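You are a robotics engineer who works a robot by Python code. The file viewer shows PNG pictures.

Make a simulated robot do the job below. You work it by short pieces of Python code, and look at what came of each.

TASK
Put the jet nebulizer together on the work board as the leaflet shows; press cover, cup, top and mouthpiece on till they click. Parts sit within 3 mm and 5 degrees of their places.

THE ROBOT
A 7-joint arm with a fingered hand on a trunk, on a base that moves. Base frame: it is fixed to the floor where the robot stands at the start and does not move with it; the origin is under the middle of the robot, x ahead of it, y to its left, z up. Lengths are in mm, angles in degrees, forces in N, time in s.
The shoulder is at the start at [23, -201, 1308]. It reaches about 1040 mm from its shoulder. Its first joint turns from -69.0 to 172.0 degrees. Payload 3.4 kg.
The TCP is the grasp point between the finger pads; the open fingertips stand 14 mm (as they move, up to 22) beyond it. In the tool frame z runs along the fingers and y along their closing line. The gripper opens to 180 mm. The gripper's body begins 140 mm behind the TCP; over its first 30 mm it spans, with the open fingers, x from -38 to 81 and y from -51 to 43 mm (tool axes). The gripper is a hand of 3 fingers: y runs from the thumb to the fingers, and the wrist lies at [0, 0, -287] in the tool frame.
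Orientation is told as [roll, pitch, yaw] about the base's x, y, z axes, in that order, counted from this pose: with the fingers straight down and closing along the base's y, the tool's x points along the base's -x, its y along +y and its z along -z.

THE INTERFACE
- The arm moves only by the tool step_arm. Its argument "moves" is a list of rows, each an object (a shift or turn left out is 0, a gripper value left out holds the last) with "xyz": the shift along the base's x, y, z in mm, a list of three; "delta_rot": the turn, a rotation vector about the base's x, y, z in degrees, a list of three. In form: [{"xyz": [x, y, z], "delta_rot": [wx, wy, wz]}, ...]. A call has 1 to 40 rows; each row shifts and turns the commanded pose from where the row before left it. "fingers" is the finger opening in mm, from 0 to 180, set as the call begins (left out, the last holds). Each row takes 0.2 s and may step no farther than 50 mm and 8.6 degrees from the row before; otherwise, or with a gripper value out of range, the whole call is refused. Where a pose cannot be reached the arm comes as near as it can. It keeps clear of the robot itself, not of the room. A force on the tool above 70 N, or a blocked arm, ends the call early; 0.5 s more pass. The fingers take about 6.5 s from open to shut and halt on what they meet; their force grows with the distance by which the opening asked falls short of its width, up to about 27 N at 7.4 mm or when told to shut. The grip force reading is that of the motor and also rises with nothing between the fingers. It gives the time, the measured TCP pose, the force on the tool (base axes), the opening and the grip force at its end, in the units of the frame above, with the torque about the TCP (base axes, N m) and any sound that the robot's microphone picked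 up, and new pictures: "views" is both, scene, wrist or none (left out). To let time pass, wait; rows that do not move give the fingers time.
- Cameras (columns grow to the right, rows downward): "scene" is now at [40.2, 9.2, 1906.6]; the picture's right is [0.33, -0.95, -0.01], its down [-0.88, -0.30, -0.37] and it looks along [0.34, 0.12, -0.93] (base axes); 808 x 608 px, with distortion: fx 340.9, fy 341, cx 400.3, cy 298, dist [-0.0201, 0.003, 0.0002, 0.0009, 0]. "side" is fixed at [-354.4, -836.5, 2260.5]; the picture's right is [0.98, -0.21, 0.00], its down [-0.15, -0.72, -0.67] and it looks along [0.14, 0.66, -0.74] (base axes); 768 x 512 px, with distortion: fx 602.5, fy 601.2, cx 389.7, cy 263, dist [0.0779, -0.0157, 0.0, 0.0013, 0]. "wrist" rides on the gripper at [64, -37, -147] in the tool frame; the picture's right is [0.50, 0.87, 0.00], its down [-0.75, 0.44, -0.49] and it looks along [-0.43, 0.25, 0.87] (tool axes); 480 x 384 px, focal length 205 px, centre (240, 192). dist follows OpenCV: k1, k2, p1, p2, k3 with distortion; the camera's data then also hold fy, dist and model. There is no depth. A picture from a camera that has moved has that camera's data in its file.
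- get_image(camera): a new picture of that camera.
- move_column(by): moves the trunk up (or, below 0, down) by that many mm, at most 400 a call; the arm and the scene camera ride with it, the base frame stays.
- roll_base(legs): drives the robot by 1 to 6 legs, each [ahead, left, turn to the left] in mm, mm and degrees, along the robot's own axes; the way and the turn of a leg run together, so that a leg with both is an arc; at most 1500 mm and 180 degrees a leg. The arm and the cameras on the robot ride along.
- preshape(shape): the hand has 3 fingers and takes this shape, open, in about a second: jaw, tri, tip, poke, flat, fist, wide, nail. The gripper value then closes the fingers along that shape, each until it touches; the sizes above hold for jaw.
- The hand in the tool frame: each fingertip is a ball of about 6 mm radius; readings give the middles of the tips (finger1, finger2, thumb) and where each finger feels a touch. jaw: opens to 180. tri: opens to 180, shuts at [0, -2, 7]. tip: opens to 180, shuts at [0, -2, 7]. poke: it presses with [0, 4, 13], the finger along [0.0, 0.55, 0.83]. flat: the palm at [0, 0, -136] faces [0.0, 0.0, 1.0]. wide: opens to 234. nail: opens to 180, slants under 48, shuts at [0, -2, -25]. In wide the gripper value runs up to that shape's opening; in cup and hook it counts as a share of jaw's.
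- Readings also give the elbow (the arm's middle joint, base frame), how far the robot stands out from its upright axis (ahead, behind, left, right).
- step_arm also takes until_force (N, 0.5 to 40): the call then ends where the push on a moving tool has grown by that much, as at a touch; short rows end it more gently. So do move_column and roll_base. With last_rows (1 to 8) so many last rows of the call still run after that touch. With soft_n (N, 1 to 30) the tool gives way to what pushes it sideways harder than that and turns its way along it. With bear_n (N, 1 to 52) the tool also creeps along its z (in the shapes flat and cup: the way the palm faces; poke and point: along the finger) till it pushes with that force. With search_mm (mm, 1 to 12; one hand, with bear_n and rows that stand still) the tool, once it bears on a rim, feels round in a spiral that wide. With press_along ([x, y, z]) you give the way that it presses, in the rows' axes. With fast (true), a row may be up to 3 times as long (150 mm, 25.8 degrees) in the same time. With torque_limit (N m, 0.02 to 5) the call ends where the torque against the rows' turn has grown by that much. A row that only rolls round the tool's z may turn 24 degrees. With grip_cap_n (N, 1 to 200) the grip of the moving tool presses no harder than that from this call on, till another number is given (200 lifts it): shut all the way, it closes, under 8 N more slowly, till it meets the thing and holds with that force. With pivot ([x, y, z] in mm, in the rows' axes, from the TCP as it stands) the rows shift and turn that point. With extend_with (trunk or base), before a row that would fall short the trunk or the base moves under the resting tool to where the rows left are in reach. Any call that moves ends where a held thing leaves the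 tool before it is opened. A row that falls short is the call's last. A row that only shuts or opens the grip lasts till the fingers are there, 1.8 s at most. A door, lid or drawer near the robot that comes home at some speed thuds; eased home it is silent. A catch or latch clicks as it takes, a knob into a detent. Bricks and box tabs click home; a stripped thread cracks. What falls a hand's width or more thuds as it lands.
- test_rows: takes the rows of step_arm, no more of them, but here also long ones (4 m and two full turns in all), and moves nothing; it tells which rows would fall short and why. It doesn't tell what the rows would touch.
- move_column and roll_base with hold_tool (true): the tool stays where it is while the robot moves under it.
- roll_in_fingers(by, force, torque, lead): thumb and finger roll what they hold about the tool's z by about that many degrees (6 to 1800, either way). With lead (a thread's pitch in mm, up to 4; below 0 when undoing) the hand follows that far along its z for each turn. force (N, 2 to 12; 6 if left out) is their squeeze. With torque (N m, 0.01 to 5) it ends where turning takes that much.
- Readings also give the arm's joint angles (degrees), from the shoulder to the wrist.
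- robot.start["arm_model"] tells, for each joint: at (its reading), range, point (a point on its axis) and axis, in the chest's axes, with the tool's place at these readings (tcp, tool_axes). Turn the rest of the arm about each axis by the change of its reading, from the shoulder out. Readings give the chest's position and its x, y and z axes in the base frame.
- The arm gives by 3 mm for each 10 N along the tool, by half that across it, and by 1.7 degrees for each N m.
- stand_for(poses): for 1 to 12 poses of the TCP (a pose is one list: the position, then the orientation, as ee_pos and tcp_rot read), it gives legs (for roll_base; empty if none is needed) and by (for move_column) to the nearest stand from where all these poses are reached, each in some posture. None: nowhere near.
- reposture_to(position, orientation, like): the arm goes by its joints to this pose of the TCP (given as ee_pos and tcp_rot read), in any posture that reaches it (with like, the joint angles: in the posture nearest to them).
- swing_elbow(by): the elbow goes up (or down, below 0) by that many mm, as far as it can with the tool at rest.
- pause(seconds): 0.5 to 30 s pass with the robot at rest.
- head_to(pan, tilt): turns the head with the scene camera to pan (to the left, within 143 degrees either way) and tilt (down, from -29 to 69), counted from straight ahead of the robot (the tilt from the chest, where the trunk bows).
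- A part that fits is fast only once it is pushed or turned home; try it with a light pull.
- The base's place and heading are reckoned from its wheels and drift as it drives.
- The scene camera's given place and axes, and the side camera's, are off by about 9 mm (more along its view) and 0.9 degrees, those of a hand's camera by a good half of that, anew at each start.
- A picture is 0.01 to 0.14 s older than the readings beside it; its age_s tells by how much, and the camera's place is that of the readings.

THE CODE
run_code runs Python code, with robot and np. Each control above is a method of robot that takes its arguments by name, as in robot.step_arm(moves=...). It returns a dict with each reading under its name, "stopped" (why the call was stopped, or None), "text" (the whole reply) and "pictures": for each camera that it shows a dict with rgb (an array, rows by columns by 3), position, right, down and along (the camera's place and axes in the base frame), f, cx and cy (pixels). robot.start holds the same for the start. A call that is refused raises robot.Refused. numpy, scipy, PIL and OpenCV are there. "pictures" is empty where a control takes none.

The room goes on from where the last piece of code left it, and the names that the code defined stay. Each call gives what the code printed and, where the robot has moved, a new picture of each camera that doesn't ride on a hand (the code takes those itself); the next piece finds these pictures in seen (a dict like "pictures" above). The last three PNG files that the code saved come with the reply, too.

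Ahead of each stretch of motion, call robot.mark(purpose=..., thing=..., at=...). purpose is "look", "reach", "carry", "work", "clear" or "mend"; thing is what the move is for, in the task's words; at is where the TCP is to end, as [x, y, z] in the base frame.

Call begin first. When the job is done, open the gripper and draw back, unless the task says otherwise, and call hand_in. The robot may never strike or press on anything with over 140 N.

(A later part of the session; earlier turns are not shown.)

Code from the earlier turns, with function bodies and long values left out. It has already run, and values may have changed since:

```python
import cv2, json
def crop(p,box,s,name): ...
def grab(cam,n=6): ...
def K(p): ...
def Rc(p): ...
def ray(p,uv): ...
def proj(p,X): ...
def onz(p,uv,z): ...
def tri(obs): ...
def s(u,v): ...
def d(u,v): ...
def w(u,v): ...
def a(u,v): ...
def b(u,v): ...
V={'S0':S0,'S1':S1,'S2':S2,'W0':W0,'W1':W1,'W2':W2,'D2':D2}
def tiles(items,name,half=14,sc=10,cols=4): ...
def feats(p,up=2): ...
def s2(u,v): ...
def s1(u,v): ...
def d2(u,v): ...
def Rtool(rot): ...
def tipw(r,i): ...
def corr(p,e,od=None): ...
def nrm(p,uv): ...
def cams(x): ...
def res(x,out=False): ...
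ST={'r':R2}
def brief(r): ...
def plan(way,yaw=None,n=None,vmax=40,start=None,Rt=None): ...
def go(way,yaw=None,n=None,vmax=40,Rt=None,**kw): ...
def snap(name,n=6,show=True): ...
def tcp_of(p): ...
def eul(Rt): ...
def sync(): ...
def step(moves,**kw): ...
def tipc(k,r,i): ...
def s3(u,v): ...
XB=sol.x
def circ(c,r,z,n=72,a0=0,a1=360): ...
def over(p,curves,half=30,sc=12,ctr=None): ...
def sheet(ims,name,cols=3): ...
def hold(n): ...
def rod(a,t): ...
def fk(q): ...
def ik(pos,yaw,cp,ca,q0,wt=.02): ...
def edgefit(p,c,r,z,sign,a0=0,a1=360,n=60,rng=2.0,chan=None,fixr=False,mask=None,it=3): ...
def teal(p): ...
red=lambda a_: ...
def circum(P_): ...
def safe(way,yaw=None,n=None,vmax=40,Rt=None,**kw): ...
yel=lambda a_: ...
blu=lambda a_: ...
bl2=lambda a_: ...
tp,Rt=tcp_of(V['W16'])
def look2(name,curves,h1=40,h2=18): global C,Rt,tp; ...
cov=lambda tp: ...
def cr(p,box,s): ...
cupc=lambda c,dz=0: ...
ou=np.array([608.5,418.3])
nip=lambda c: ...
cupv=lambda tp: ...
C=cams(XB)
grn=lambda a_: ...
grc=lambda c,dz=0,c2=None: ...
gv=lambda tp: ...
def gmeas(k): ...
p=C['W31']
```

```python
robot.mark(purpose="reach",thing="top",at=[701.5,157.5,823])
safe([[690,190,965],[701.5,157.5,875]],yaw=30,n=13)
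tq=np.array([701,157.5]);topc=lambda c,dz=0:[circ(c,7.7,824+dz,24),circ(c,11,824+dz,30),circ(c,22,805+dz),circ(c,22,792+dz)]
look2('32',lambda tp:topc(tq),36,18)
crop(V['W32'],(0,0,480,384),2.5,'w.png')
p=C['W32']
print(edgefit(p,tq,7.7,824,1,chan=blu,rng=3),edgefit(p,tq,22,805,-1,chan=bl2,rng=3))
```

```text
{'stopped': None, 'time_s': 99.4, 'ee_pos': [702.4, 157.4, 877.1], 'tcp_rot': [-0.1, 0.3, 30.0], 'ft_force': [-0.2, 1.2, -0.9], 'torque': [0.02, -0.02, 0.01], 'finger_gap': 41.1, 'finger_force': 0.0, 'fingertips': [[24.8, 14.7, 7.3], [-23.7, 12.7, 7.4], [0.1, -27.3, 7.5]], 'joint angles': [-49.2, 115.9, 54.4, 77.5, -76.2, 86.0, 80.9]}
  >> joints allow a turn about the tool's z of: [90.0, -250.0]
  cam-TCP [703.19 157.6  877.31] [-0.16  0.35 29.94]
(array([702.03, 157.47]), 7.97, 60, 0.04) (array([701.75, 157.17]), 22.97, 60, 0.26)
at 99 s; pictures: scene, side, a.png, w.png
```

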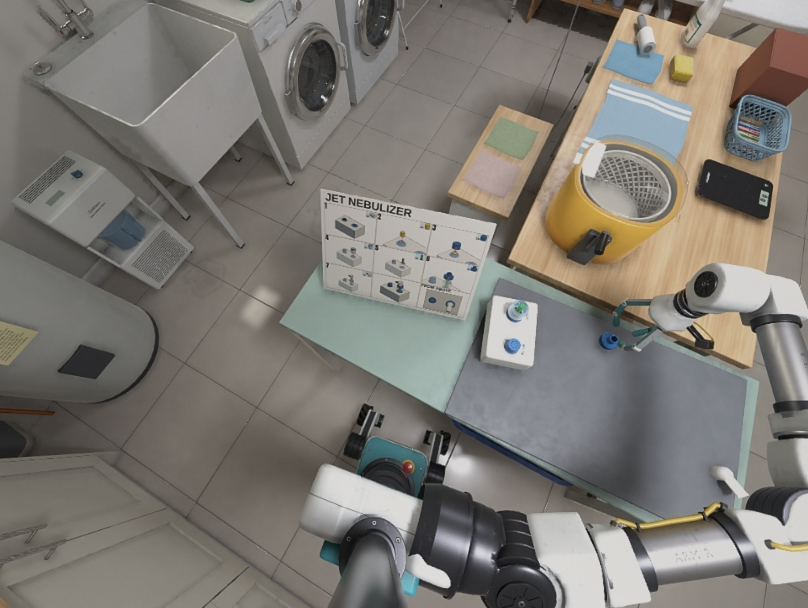

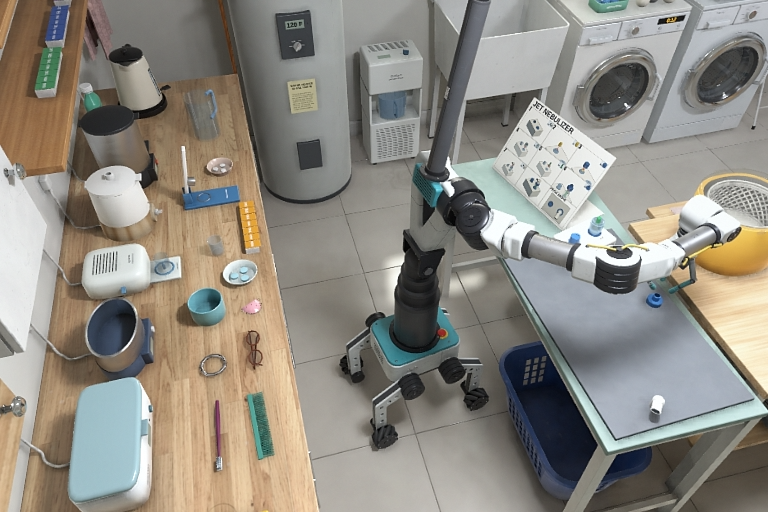

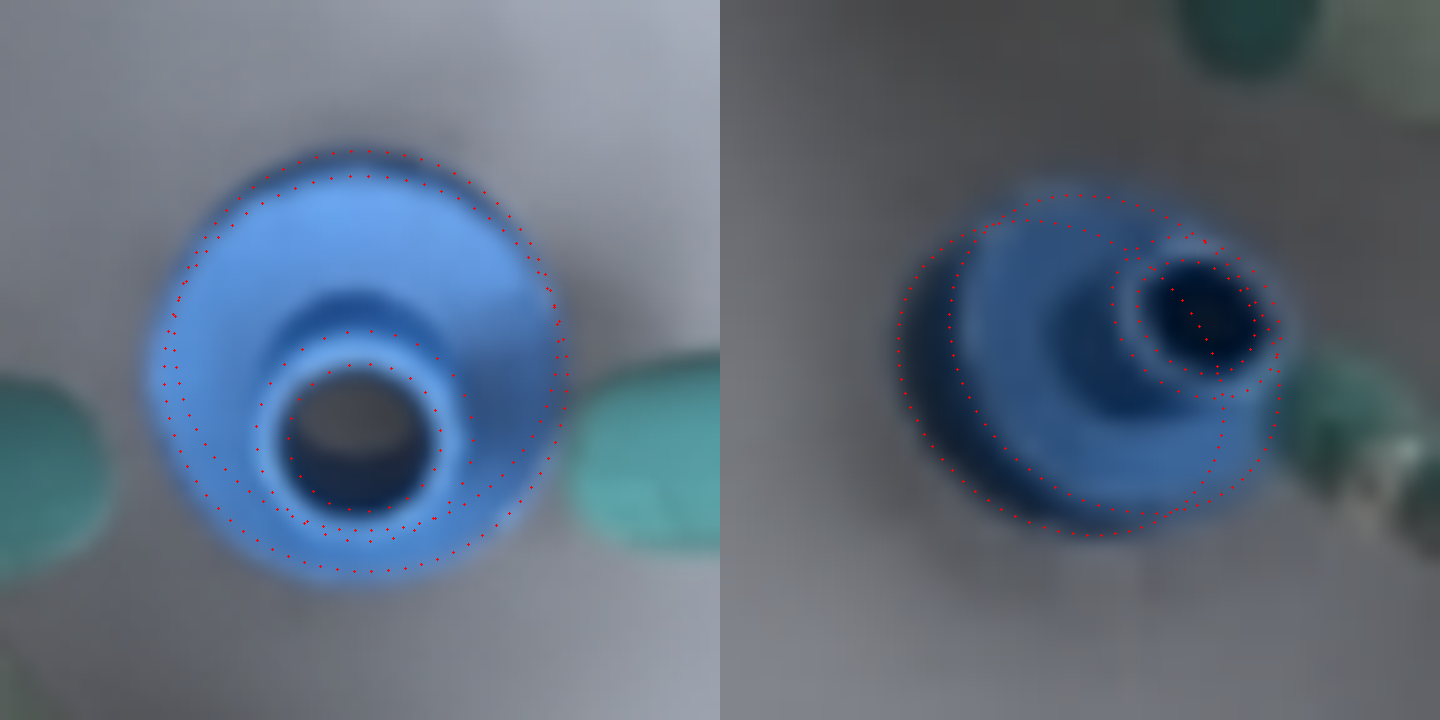

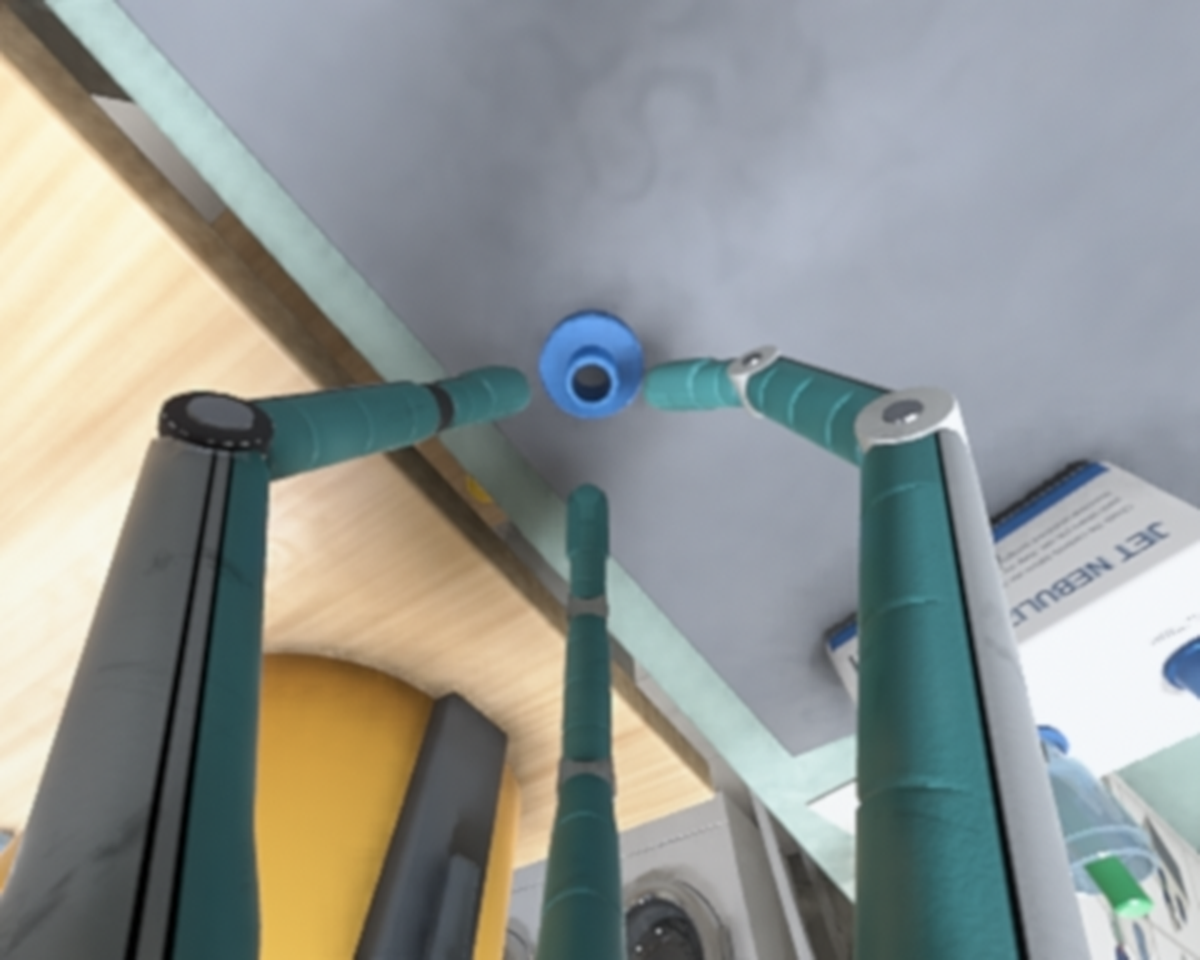

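```python
tq=np.array([702,157.4])
safe([[tq[0]+1.2,tq[1]-.8,823]],yaw=30,n=7,fingers=33)
topc=lambda c,dz=0:[circ(c,8,824+dz,24),circ(c,22.7,805+dz),circ(c,22.7,792+dz)]
look2('33',lambda tp:topc(tq),45,18)
p=C['W33']
e=edgefit(p,tq,8,824,1,chan=blu,rng=3);print(e,e[0]-tp[:2],edgefit(p,tq,22.7,805,-1,chan=blu,rng=3,mask=teal(p)))
```

```text
{'stopped': None, 'time_s': 101.2, 'ee_pos': [701.8, 157.0, 821.4], 'tcp_rot': [0.0, 0.0, 29.9], 'ft_force': [-0.4, -0.2, -0.2], 'torque': [-0.02, -0.01, -0.02], 'finger_gap': 34.0, 'finger_force': 0.1, 'fingertips': [[19.6, 11.7, 7.4], [-19.8, 11.2, 7.1], [-0.4, -23.3, 6.6]], 'joint angles': [-51.1, 116.0, 48.7, 78.8, -75.1, 78.1, 80.8]}
  >> joints allow a turn about the tool's z of: [90.0, -250.0]
  cam-TCP [701.4  157.24 821.13] [-0.04 -0.05 29.88]
(array([701.31, 157.79]), 8.11, 60, 0.06) [-0.09  0.55] (array([701.39, 157.34]), 22.5, 36, 0.59)
at 101 s; pictures: scene, side, a.png
```

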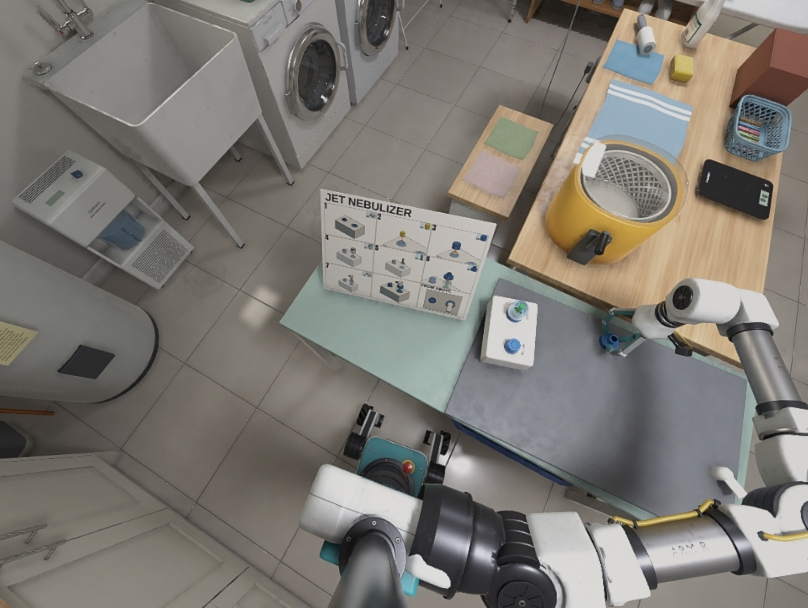

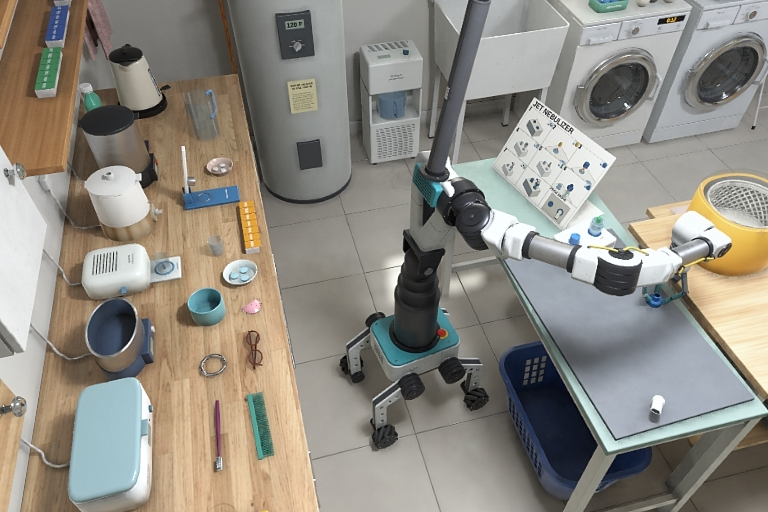

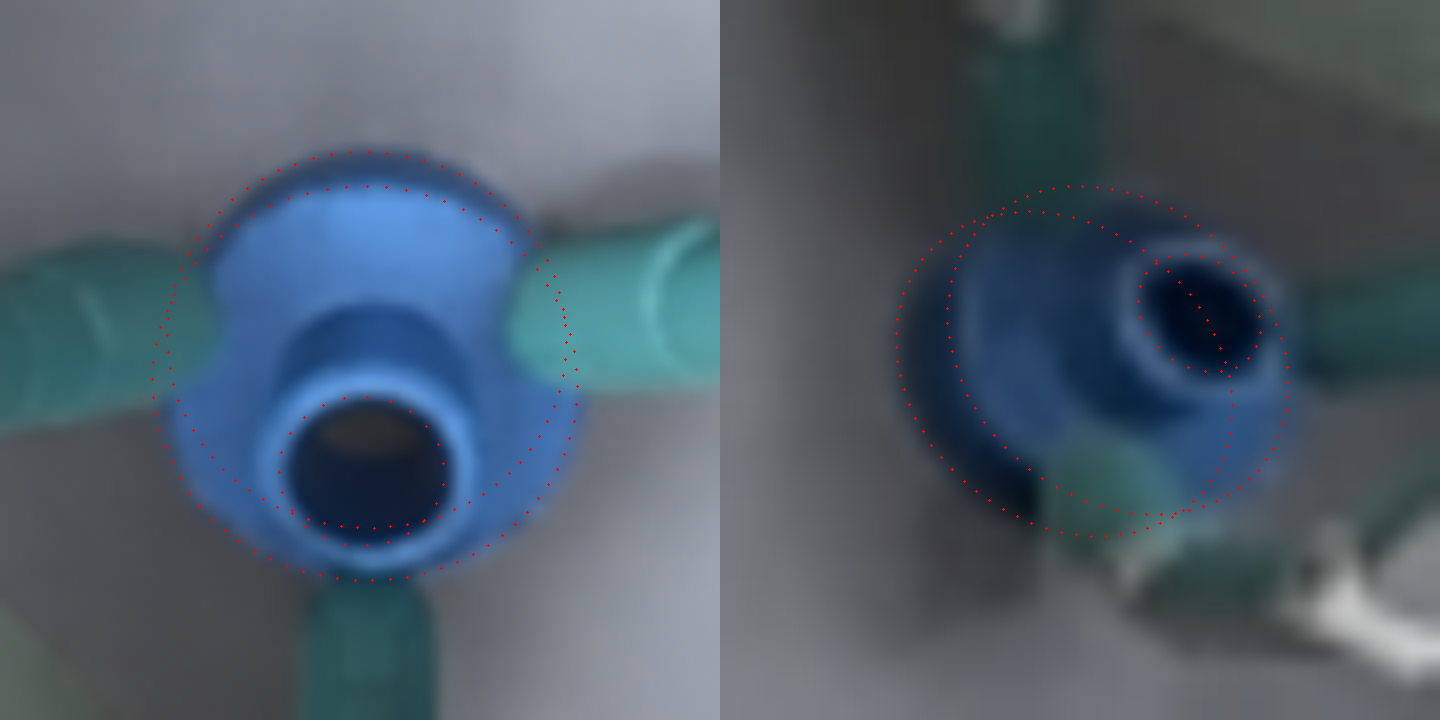

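```python
step([{'xyz':[.7,-.4,0]}]+hold(4),fingers=0,grip_cap_n=18)
TO=[ST['r']['touch']];print(TO);cc,rr=circum(TO[0]);print(cc,rr)
look2('34',lambda tp:topc(tp[:2]+(Rt@np.r_[cc,0])[:2]),45,18)
p=C['W34'];ax=tp[:2]+(Rt@np.r_[cc,0])[:2]
print(ax,edgefit(p,ax,8,824,1,chan=blu,rng=3),edgefit(p,ax,22.7,805,-1,195,285,chan=blu,rng=2,fixr=True),edgefit(C['W33'],tq,22.7,805,-1,195,285,chan=blu,rng=2,fixr=True))
```

```text
{'stopped': None, 'time_s': 103.0, 'ee_pos': [702.4, 156.9, 820.3], 'tcp_rot': [0.0, 0.0, 29.9], 'ft_force': [0.3, -0.6, 0.3], 'torque': [0.01, 0.03, 0.02], 'finger_gap': 23.1, 'finger_force': 13.1, 'fingertips': [[14.0, 8.5, 5.6], [-12.4, 7.1, 6.5], [-0.2, -12.3, 5.6]], 'joint angles': [-51.2, 116.1, 48.7, 78.7, -75.1, 78.0, 80.8]}
  >> mean force: [0.11, -0.44, 0.43]
  >> touch: [[9.9, 5.4, 5.7], [-9.7, 5.7, 6.3], [0.3, -9.9, 6.2]]
  >> joints allow a turn about the tool's z of: [90.0, -250.0]
  cam-TCP [700.96 157.13 821.99] [-0.02  0.   29.88]
[[[9.9, 5.4, 5.7], [-9.7, 5.7, 6.3], [0.3, -9.9, 6.2]]]
[0.03 0.93] 10.834991031437958
[700.47 157.92] (array([700.81, 159.03]), 8.16, 60, 0.07) (array([700.57, 158.44]), 22.7, 60, 0.09) (array([701.17, 157.75]), 22.7, 60, 0.18)
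at 103 s; pictures: scene, side, a.png
```

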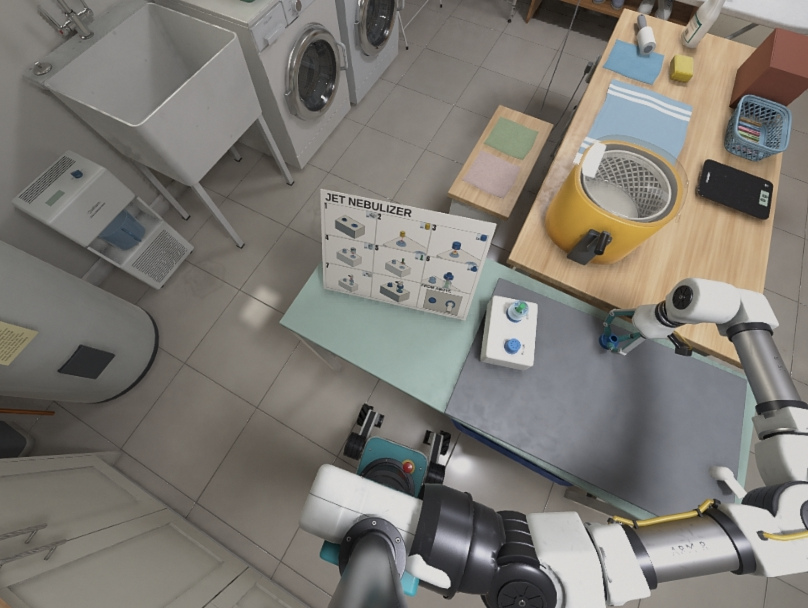

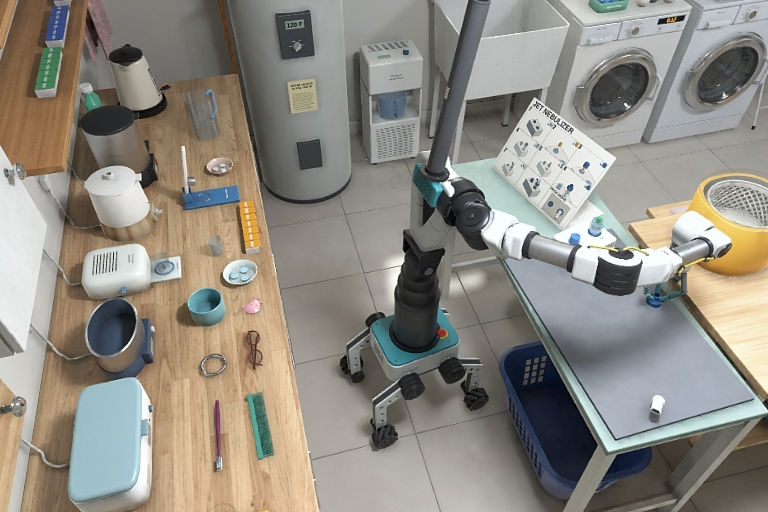

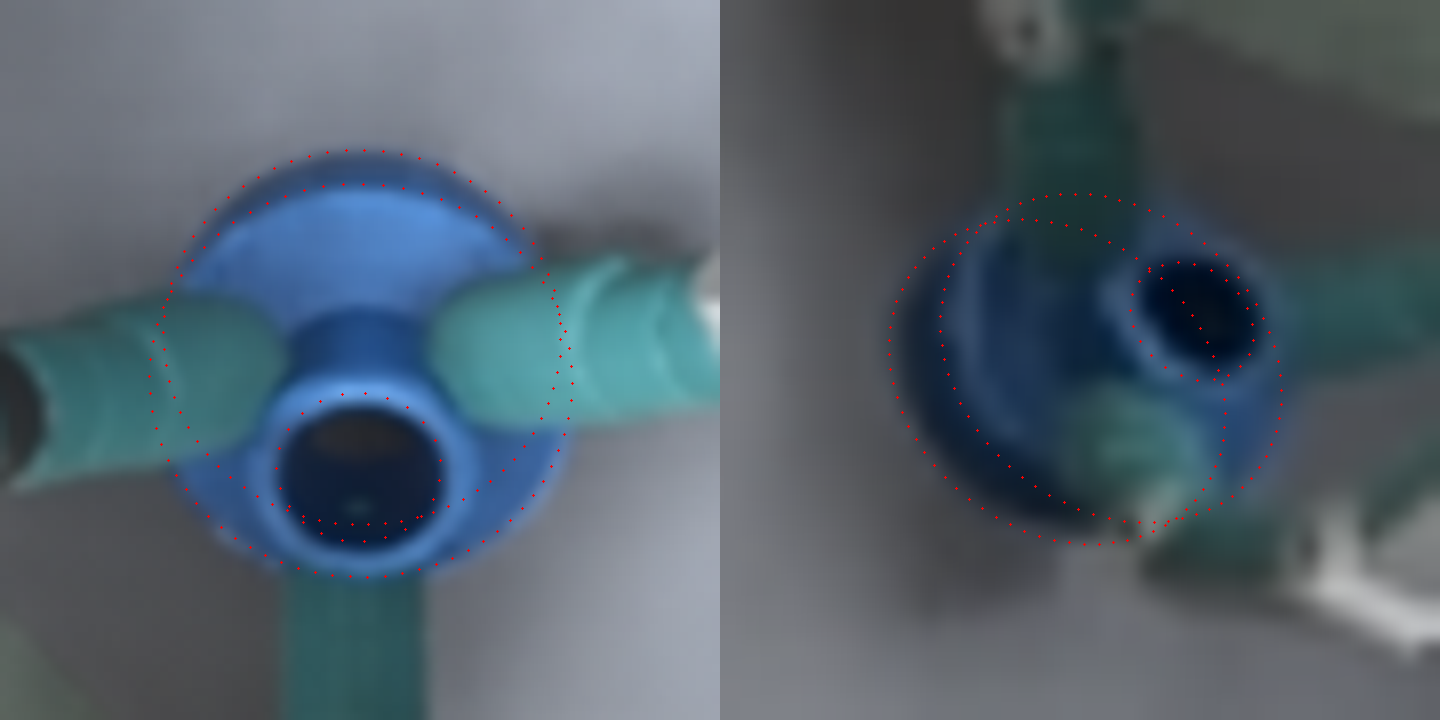

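```python
robot.mark(purpose="carry",thing="top",at=[609.7,418,942])
safe([[701,157,985],[625,375,1010],[609.2,418,1005],[609.2,418,968]],yaw=30,n=18)
TO.append(ST['r']['touch']);cc,rr=circum(np.mean(TO,0));print(cc,rr)
tv=lambda tp:topc(tp[:2]+(Rt@np.r_[cc,6.5])[:2],tp[2]-821.3)+[circ(ou,22,869)]
look2('35',tv,45,20)
def tmeas(k):
    p=C[k];ax=tp[:2]+(Rt@np.r_[cc,6.5])[:2];dz=tp[2]-821.3
    h=edgefit(p,ax,8,824+dz,1,chan=blu,rng=2.5);sh=edgefit(p,ax,22.7,805+dz,-1,190,290,chan=bl2,rng=1.6,fixr=True);bt=edgefit(p,ax,22.7,792+dz,1,190,290,chan=red,rng=2,fixr=True)
    dd=edgefit(p,ou,22,869,1,195,285,chan=red,fixr=True,rng=2.5)
    print('ax',ax,'\nhole',h,'\nshoulder',sh,'\nbottom',bt,'\ndisc',dd,'need',dd[0]-bt[0]);return dd[0]-bt[0]
dl=tmeas('W35')
```

```text
{'stopped': None, 'time_s': 107.0, 'ee_pos': [611.3, 418.2, 967.6], 'tcp_rot': [-0.1, 0.0, 29.9], 'ft_force': [0.4, 0.4, -0.9], 'torque': [0.01, 0.0, -0.03], 'finger_gap': 23.2, 'finger_force': 13.0, 'fingertips': [[13.4, 7.9, 6.3], [-12.5, 7.7, 5.9], [0.4, -13.0, 4.8]], 'joint angles': [-40.9, 137.0, 57.1, 95.1, -63.2, 84.2, 114.5]}
  >> touch: [[10.4, 5.9, 6.5], [-8.8, 5.9, 6.2], [0.3, -9.8, 6.0]]
  >> joints allow a turn about the tool's z of: [60.0, -290.0]
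  cam-TCP [611.56 417.15 966.37] [-0.04 -0.08 29.98]
[0.41 0.96] 10.808451181346966
ax [610.74 417.78] 
hole (array([611.04, 419.41]), 7.95, 51, 0.41) 
shoulder (array([611.26, 418.39]), 22.7, 58, 0.43) 
bottom (array([611.01, 418.02]), 22.7, 58, 0.18) 
disc (array([610.23, 418.89]), 22.0, 60, 0.09) need [-0.78  0.88]
at 107 s; pictures: scene, side, a.png
```

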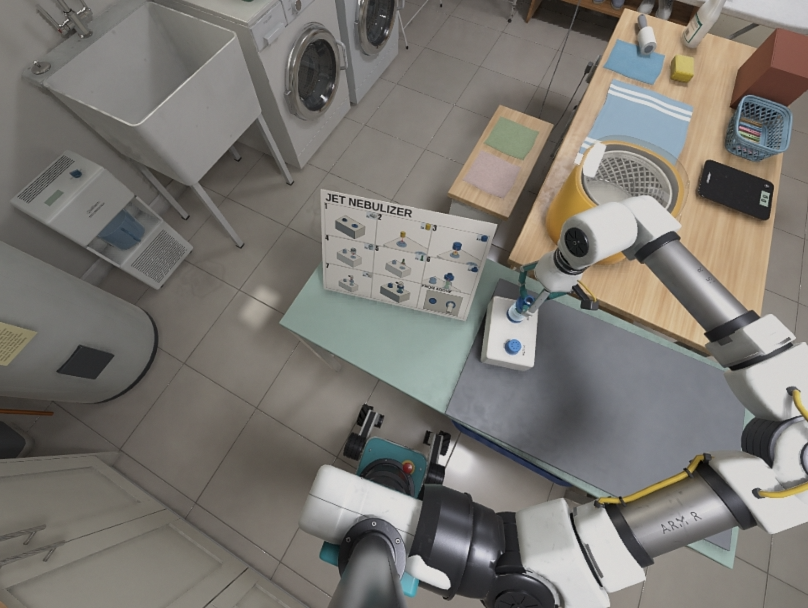

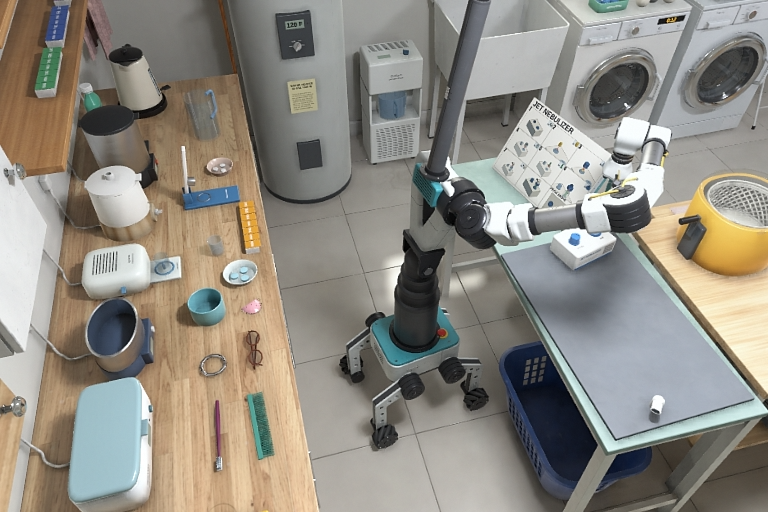

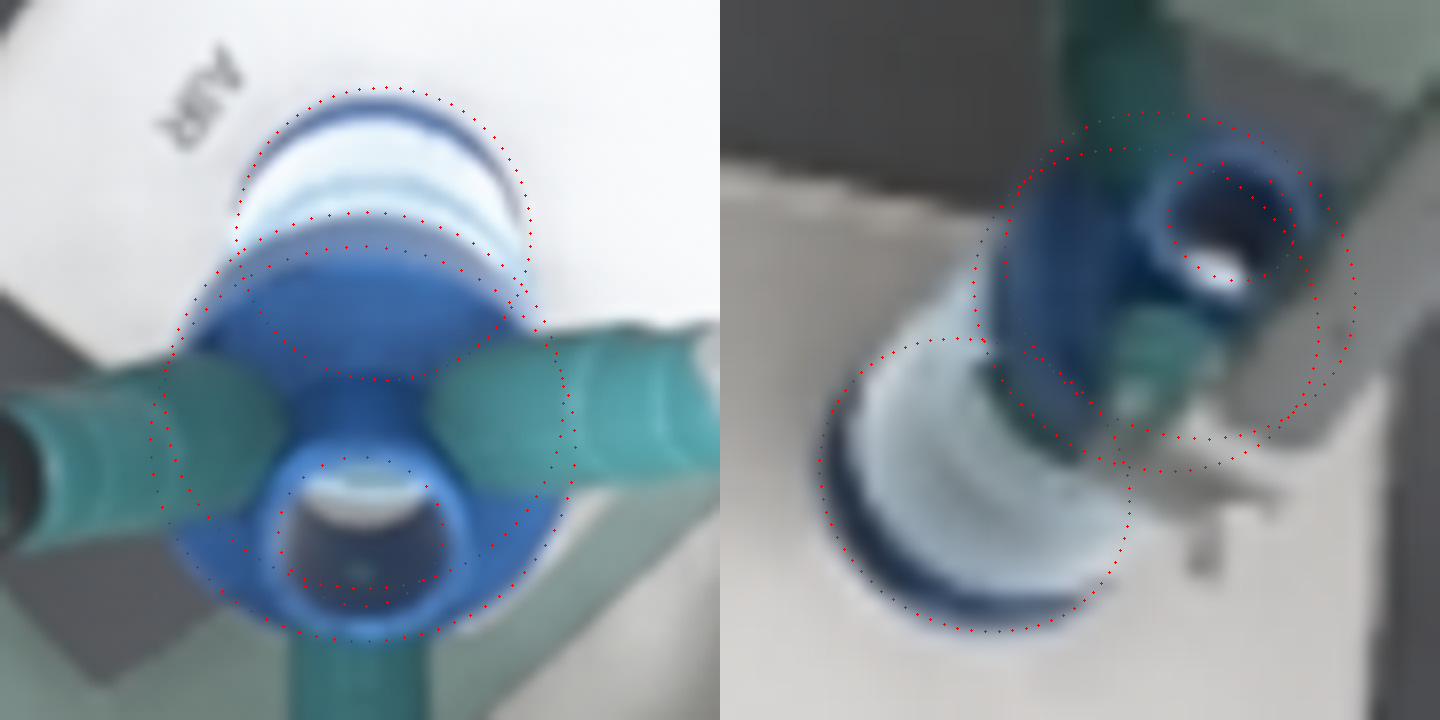

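```python
step([{'xyz':[-.4,.1,-3],'delta_rot':[.6,0,0]},{'xyz':[-.35,.1,-4],'delta_rot':[.5,0,0]},{'xyz':[0,0,-3]}]+[{'xyz':[0,0,-2]}]*10,until_force=5)
look2('36',tv,45,20);dl=tmeas('W36')
```

```text
{'stopped': "stopped in row 13: the force on the tool changed by as much as was asked; the commanded pose now lies on the row's line, as far along as the tool got", 'time_s': 110.4, 'ee_pos': [610.7, 417.4, 941.2], 'tcp_rot': [1.0, -0.7, 30.0], 'ft_force': [1.1, 1.2, 1.0], 'torque': [-0.02, 0.05, -0.01], 'finger_gap': 23.6, 'finger_force': 18.0, 'fingertips': [[13.4, 7.9, 6.3], [-12.5, 7.7, 5.9], [0.4, -13.0, 4.8]], 'joint angles': [-42.4, 136.0, 55.7, 96.8, -64.2, 80.6, 114.7]}
  >> touch: [[10.3, 6.0, 5.7], [-9.5, 6.9, 6.1], [0.5, -9.2, 5.2]]
  >> joints allow a turn about the tool's z of: [60.0, -290.0]
  >> heard: snap
  >> stopped in row 13: the force on the tool changed by as much as was asked; the commanded pose now lies on the row's line, as far along as the tool got
  cam-TCP [610.39 416.68 940.84] [ 1.07 -0.56 29.91]
ax [609.55 417.44] 
hole (array([610.05, 418.99]), 8.17, 60, 0.07) 
shoulder (array([610.34, 418.61]), 22.7, 56, 0.22) 
bottom (array([609.75, 418.48]), 22.7, 60, 0.16) 
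disc (array([609.44, 418.01]), 22.0, 60, 0.11) need [-0.3  -0.48]
at 110 s; pictures: scene, side, a.png
```

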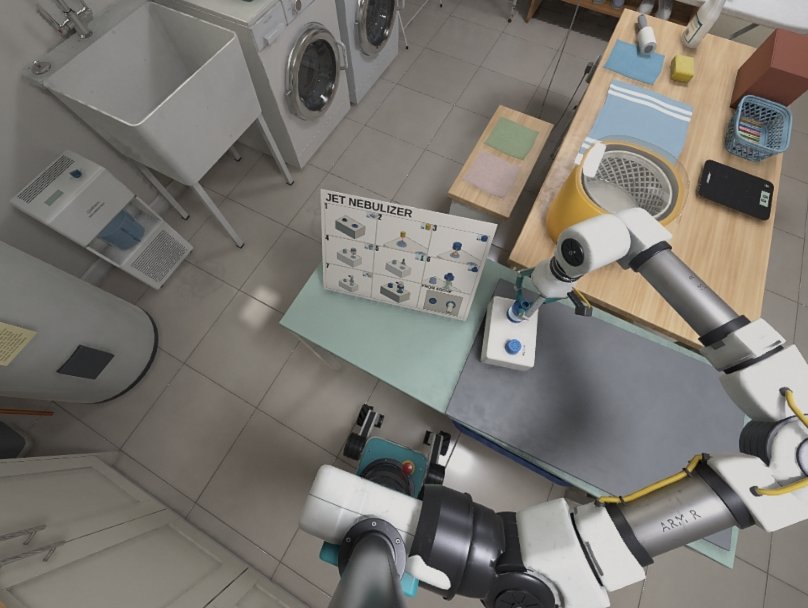

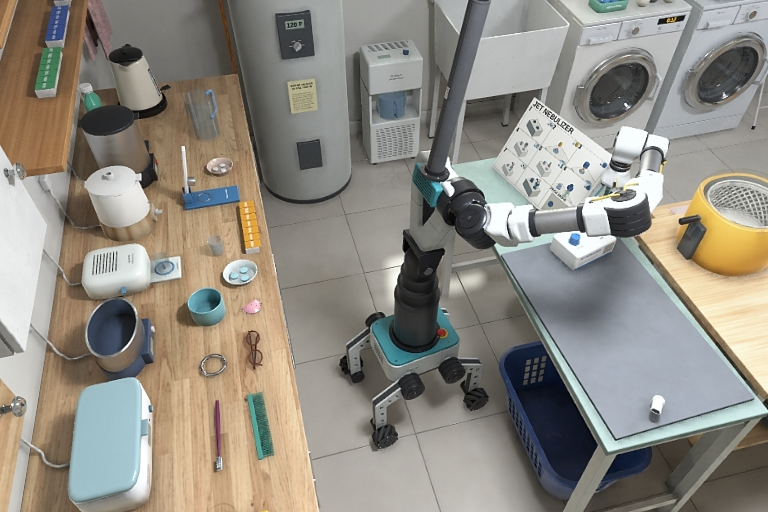

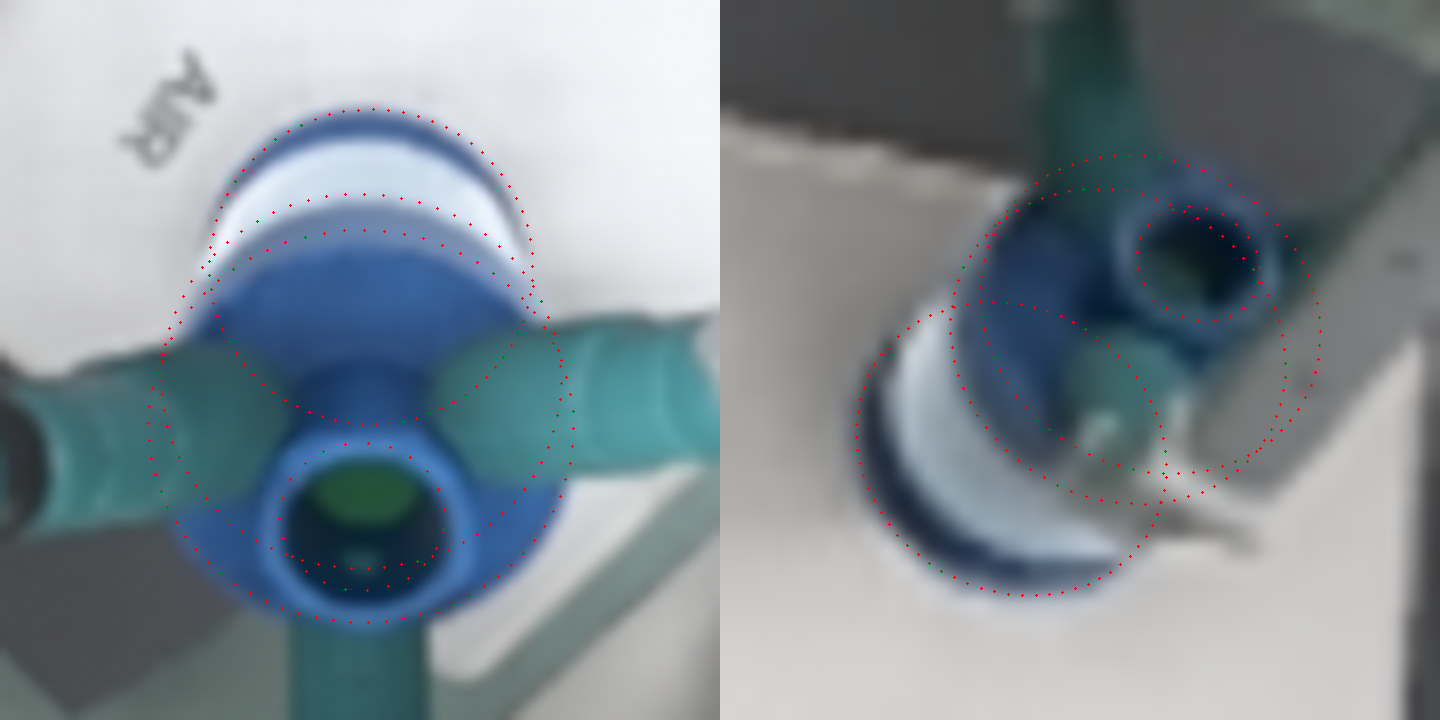

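```python
robot.mark(purpose="work",thing="top",at=[610.5,417,940.5])
r=step([{'xyz':[0,0.2,-1.4]},{'xyz':[0,0,-1.4]}]+hold(2))
fz=r['mean force'][2];up=min(fz/1.5+1.7,6)
r=step([{'xyz':[0,0.1,up/2]},{'xyz':[0,0.1,up/2]}]+hold(3))
```

```text
{'stopped': None, 'time_s': 111.2, 'ee_pos': [610.8, 417.2, 941.1], 'tcp_rot': [1.0, -0.8, 30.0], 'ft_force': [-0.3, 1.4, 5.1], 'torque': [0.01, -0.03, -0.02], 'finger_gap': 23.1, 'finger_force': 17.6, 'fingertips': [[13.4, 7.9, 6.3], [-12.5, 7.7, 5.9], [0.4, -13.0, 4.8]], 'joint angles': [-42.4, 136.0, 55.6, 96.8, -64.2, 80.5, 114.7]}
  >> mean force: [0.55, 1.07, 4.57]
  >> touch: [[10.3, 7.1, 5.8], [-8.9, 7.6, 5.8], [0.3, -9.8, 7.5]]
  >> joints allow a turn about the tool's z of: [60.0, -290.0]
  cam-TCP [610.39 416.46 940.79] [ 1.03 -0.62 29.9 ]
{'stopped': None, 'time_s': 112.4, 'ee_pos': [610.9, 416.9, 941.8], 'tcp_rot': [1.0, -0.7, 29.9], 'ft_force': [0.0, 2.3, -3.1], 'torque': [0.0, -0.01, -0.01], 'finger_gap': 21.9, 'finger_force': 18.1, 'fingertips': [[13.4, 7.9, 6.3], [-12.5, 7.7, 5.9], [0.1, -13.0, 6.1]], 'joint angles': [-42.2, 136.0, 55.6, 96.8, -64.1, 80.7, 114.7]}
  >> mean force: [0.5, 1.54, -2.76]
  >> touch: [[9.7, 7.1, 6.5], [-9.5, 7.2, 5.9], [0.0, -8.4, 6.2]]
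  >> joints allow a turn about the tool's z of: [60.0, -290.0]
  cam-TCP [610.94 416.79 942.07] [ 1.02 -0.61 29.85]
at 112 s; pictures: scene, side
```

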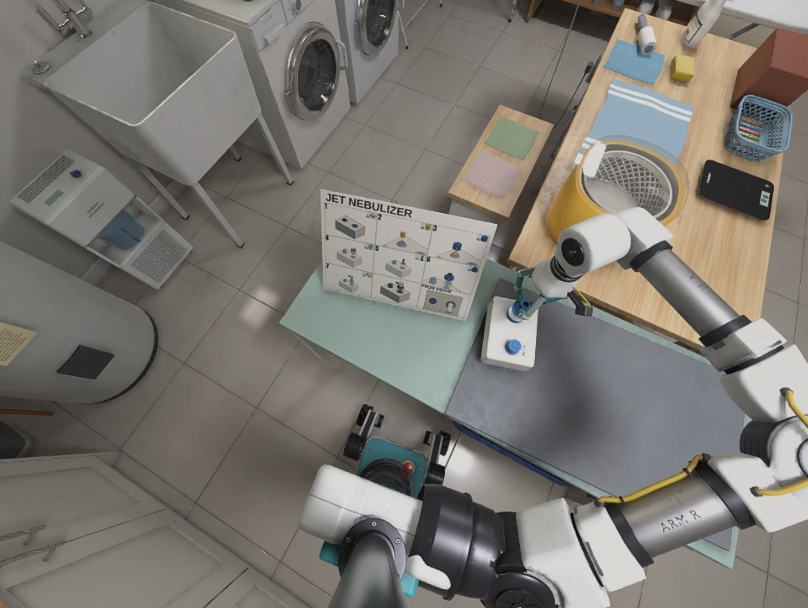

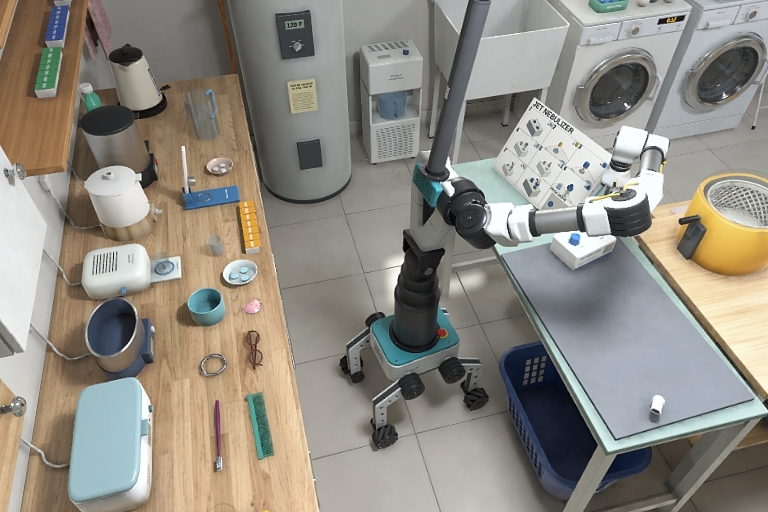

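```python
def rect(p,q,size=(680,440)):
    H=cv2.getPerspectiveTransform(np.float32([w(*x) for x in q]),np.float32([[60,60],[60+size[0]*.8,60],[60+size[0]*.8,60+size[1]*.8],[60,60+size[1]*.8]]))
    return cv2.warpPerspective(p['rgb'],H,(size[0],size[1]+40),flags=cv2.INTER_CUBIC)
sheet([rect(V['W9'],[(756,757),(648,691),(676,585),(770,656)]),rect(V['W16'],[(750,729),(647,662),(674,566),(765,634)])],'a.png',2)
sheet([cr(V['W13'],(305,65,405,165),7),cr(V['S13'],(705,458,755,508),14)],'b.png',2)
print(tri([(C['S3'],s3(503,918)),(C['S0'],s(989,551)),(C['D2'],d2(472,762)),(C['W1'],w(343,302)),(C['W0'],w(666,516))]))
print(tri([(C['S3'],s3(610,1035)),(C['S0'],s(1034,607)),(C['D2'],d(627,1032)),(C['W0'],w(655,484)),(C['W2'],w(86,283))]))
```

```text
(array([ 524.56, -168.8 ,  825.23]), [2.8, 1.3, 3.5, 1.8, 0.5])
(array([ 492.68, -203.87,  835.94]), [1.3, 0.5, 1.6, 1.1, 1.1])
at 112 s; pictures: a.png, b.png
```

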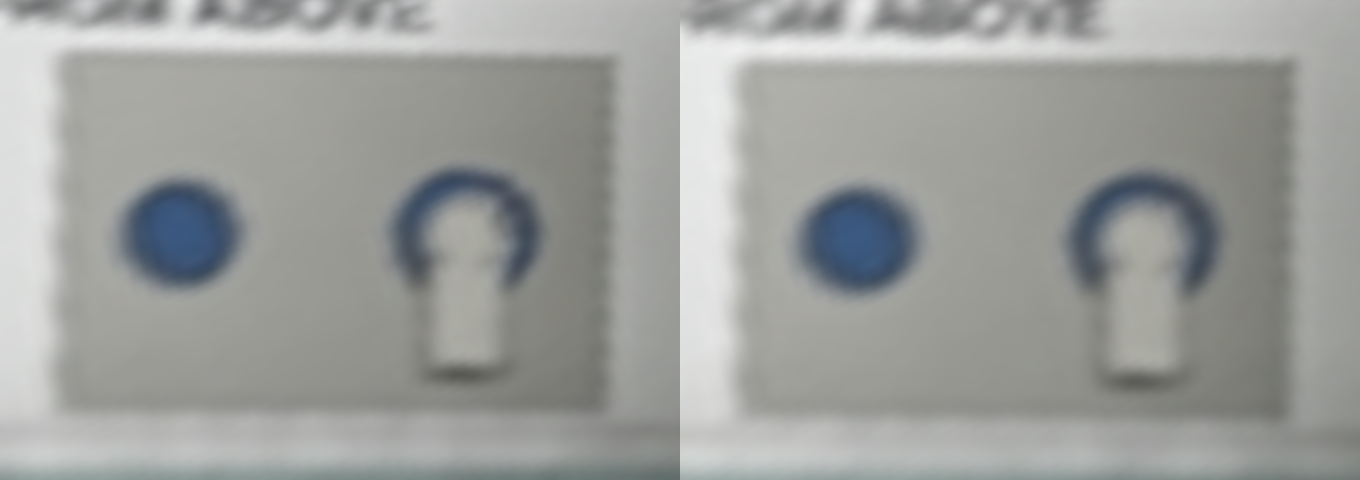

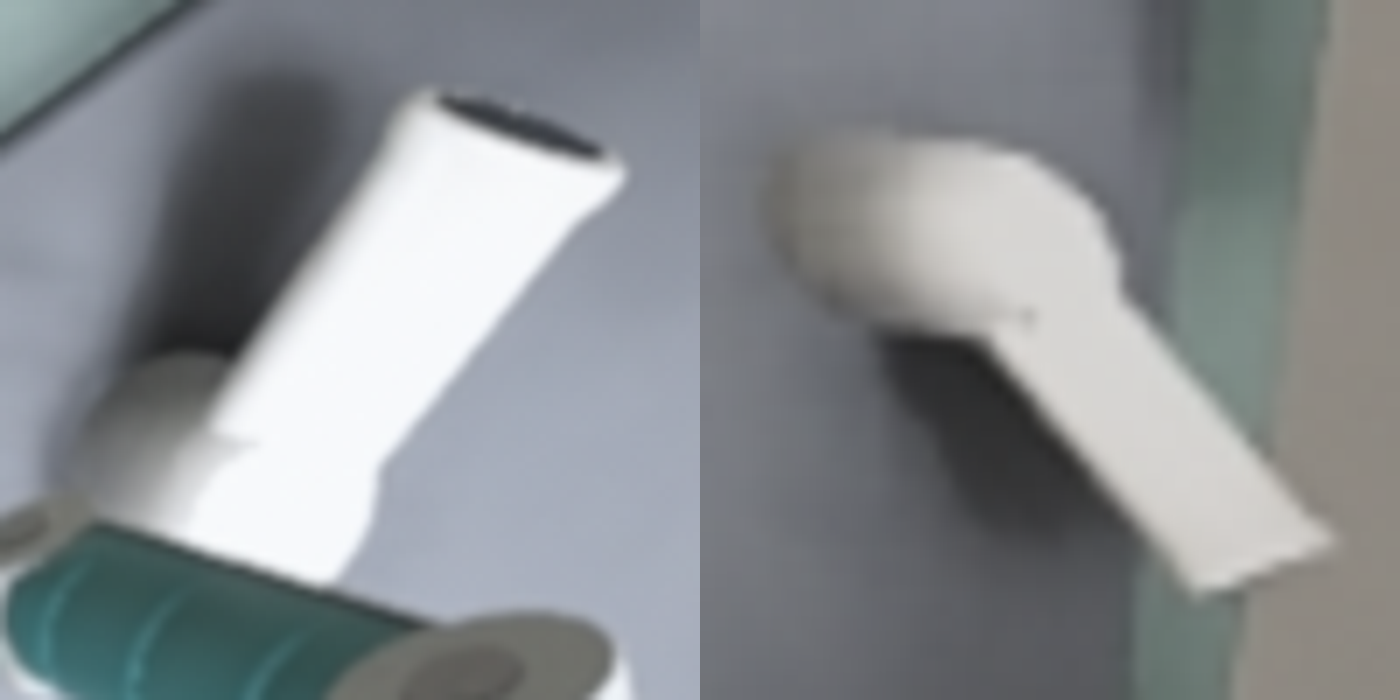

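```python
robot.mark(purpose="clear",thing="top",at=[610,418,990])
step([{'xyz':[0,.5,-1.2]}]+hold(2),fingers=36)
safe([[609,418,992]],yaw=30,n=5,fingers=52)
look2('37',lambda tp:topc(ou,120)+[circ(ou,22,869)],40,20)
robot.mark(purpose="reach",thing="mouthpiece",at=[523,-172.5,815])
safe([[540,-100,975],[522.5,-172.5,885]],yaw=19,n=23)
snap('W38');V['S38']=grab('scene');V['D38']=grab('side');C=cams(XB);tp,Rt=tcp_of(V['W38'])
mo=np.array([522.5,-172.5])
sheet([over(C['W38'],[circ(mo,14,828),circ(mo,14,792)],50,8,ctr=proj(C['W38'],[[510,-187,830]])[0])],'b.png',1)
```

```text
{'stopped': None, 'time_s': 113.6, 'ee_pos': [611.3, 416.4, 943.6], 'tcp_rot': [1.0, -0.7, 30.0], 'ft_force': [-0.8, -0.5, 1.6], 'torque': [0.0, 0.01, 0.0], 'finger_gap': 36.6, 'finger_force': 0.1, 'fingertips': [[22.7, 11.9, 7.6], [-19.0, 11.6, 7.1], [-0.1, -24.1, 7.1]], 'joint angles': [-42.2, 136.0, 55.5, 96.7, -64.0, 80.7, 114.6]}
  >> mean force: [0.09, 0.02, 0.82]
  >> touch: [-, [-18.5, 12.2, 14.0], -]
  >> joints allow a turn about the tool's z of: [60.0, -290.0]
  cam-TCP [610.43 416.38 941.95] [ 0.94 -0.55 29.91]
{'stopped': None, 'time_s': 115.1, 'ee_pos': [609.6, 419.1, 991.9], 'tcp_rot': [0.0, -0.2, 29.9], 'ft_force': [-0.2, -0.4, 0.2], 'torque': [-0.04, -0.03, -0.01], 'finger_gap': 52.0, 'finger_force': 0.2, 'fingertips': [[27.4, 15.8, 7.4], [-28.3, 15.9, 7.3], [0.3, -32.7, 7.5]], 'joint angles': [-38.6, 137.8, 57.1, 93.9, -61.2, 86.0, 113.9]}
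  >> joints allow a turn about the tool's z of: [60.0, -290.0]
  cam-TCP [609.17 418.19 991.57] [-0.05 -0.09 29.74]
{'stopped': None, 'time_s': 121.0, 'ee_pos': [523.0, -173.1, 884.8], 'tcp_rot': [-0.1, 0.1, 19.7], 'ft_force': [-0.4, -0.2, 0.3], 'torque': [0.03, 0.0, 0.0], 'finger_gap': 52.2, 'finger_force': 0.1, 'fingertips': [[27.4, 15.8, 7.4], [-28.3, 15.9, 7.3], [0.3, -32.7, 7.5]], 'joint angles': [-49.6, 79.0, 80.9, 71.3, -102.9, 107.5, 50.9]}
  >> joints allow a turn about the tool's z of: [120.0, -220.0]
  cam-TCP [ 522.38 -173.17  884.57] [-0.03  0.19 19.48]
at 121 s; pictures: scene, side, a.png, w.png, b.png
```

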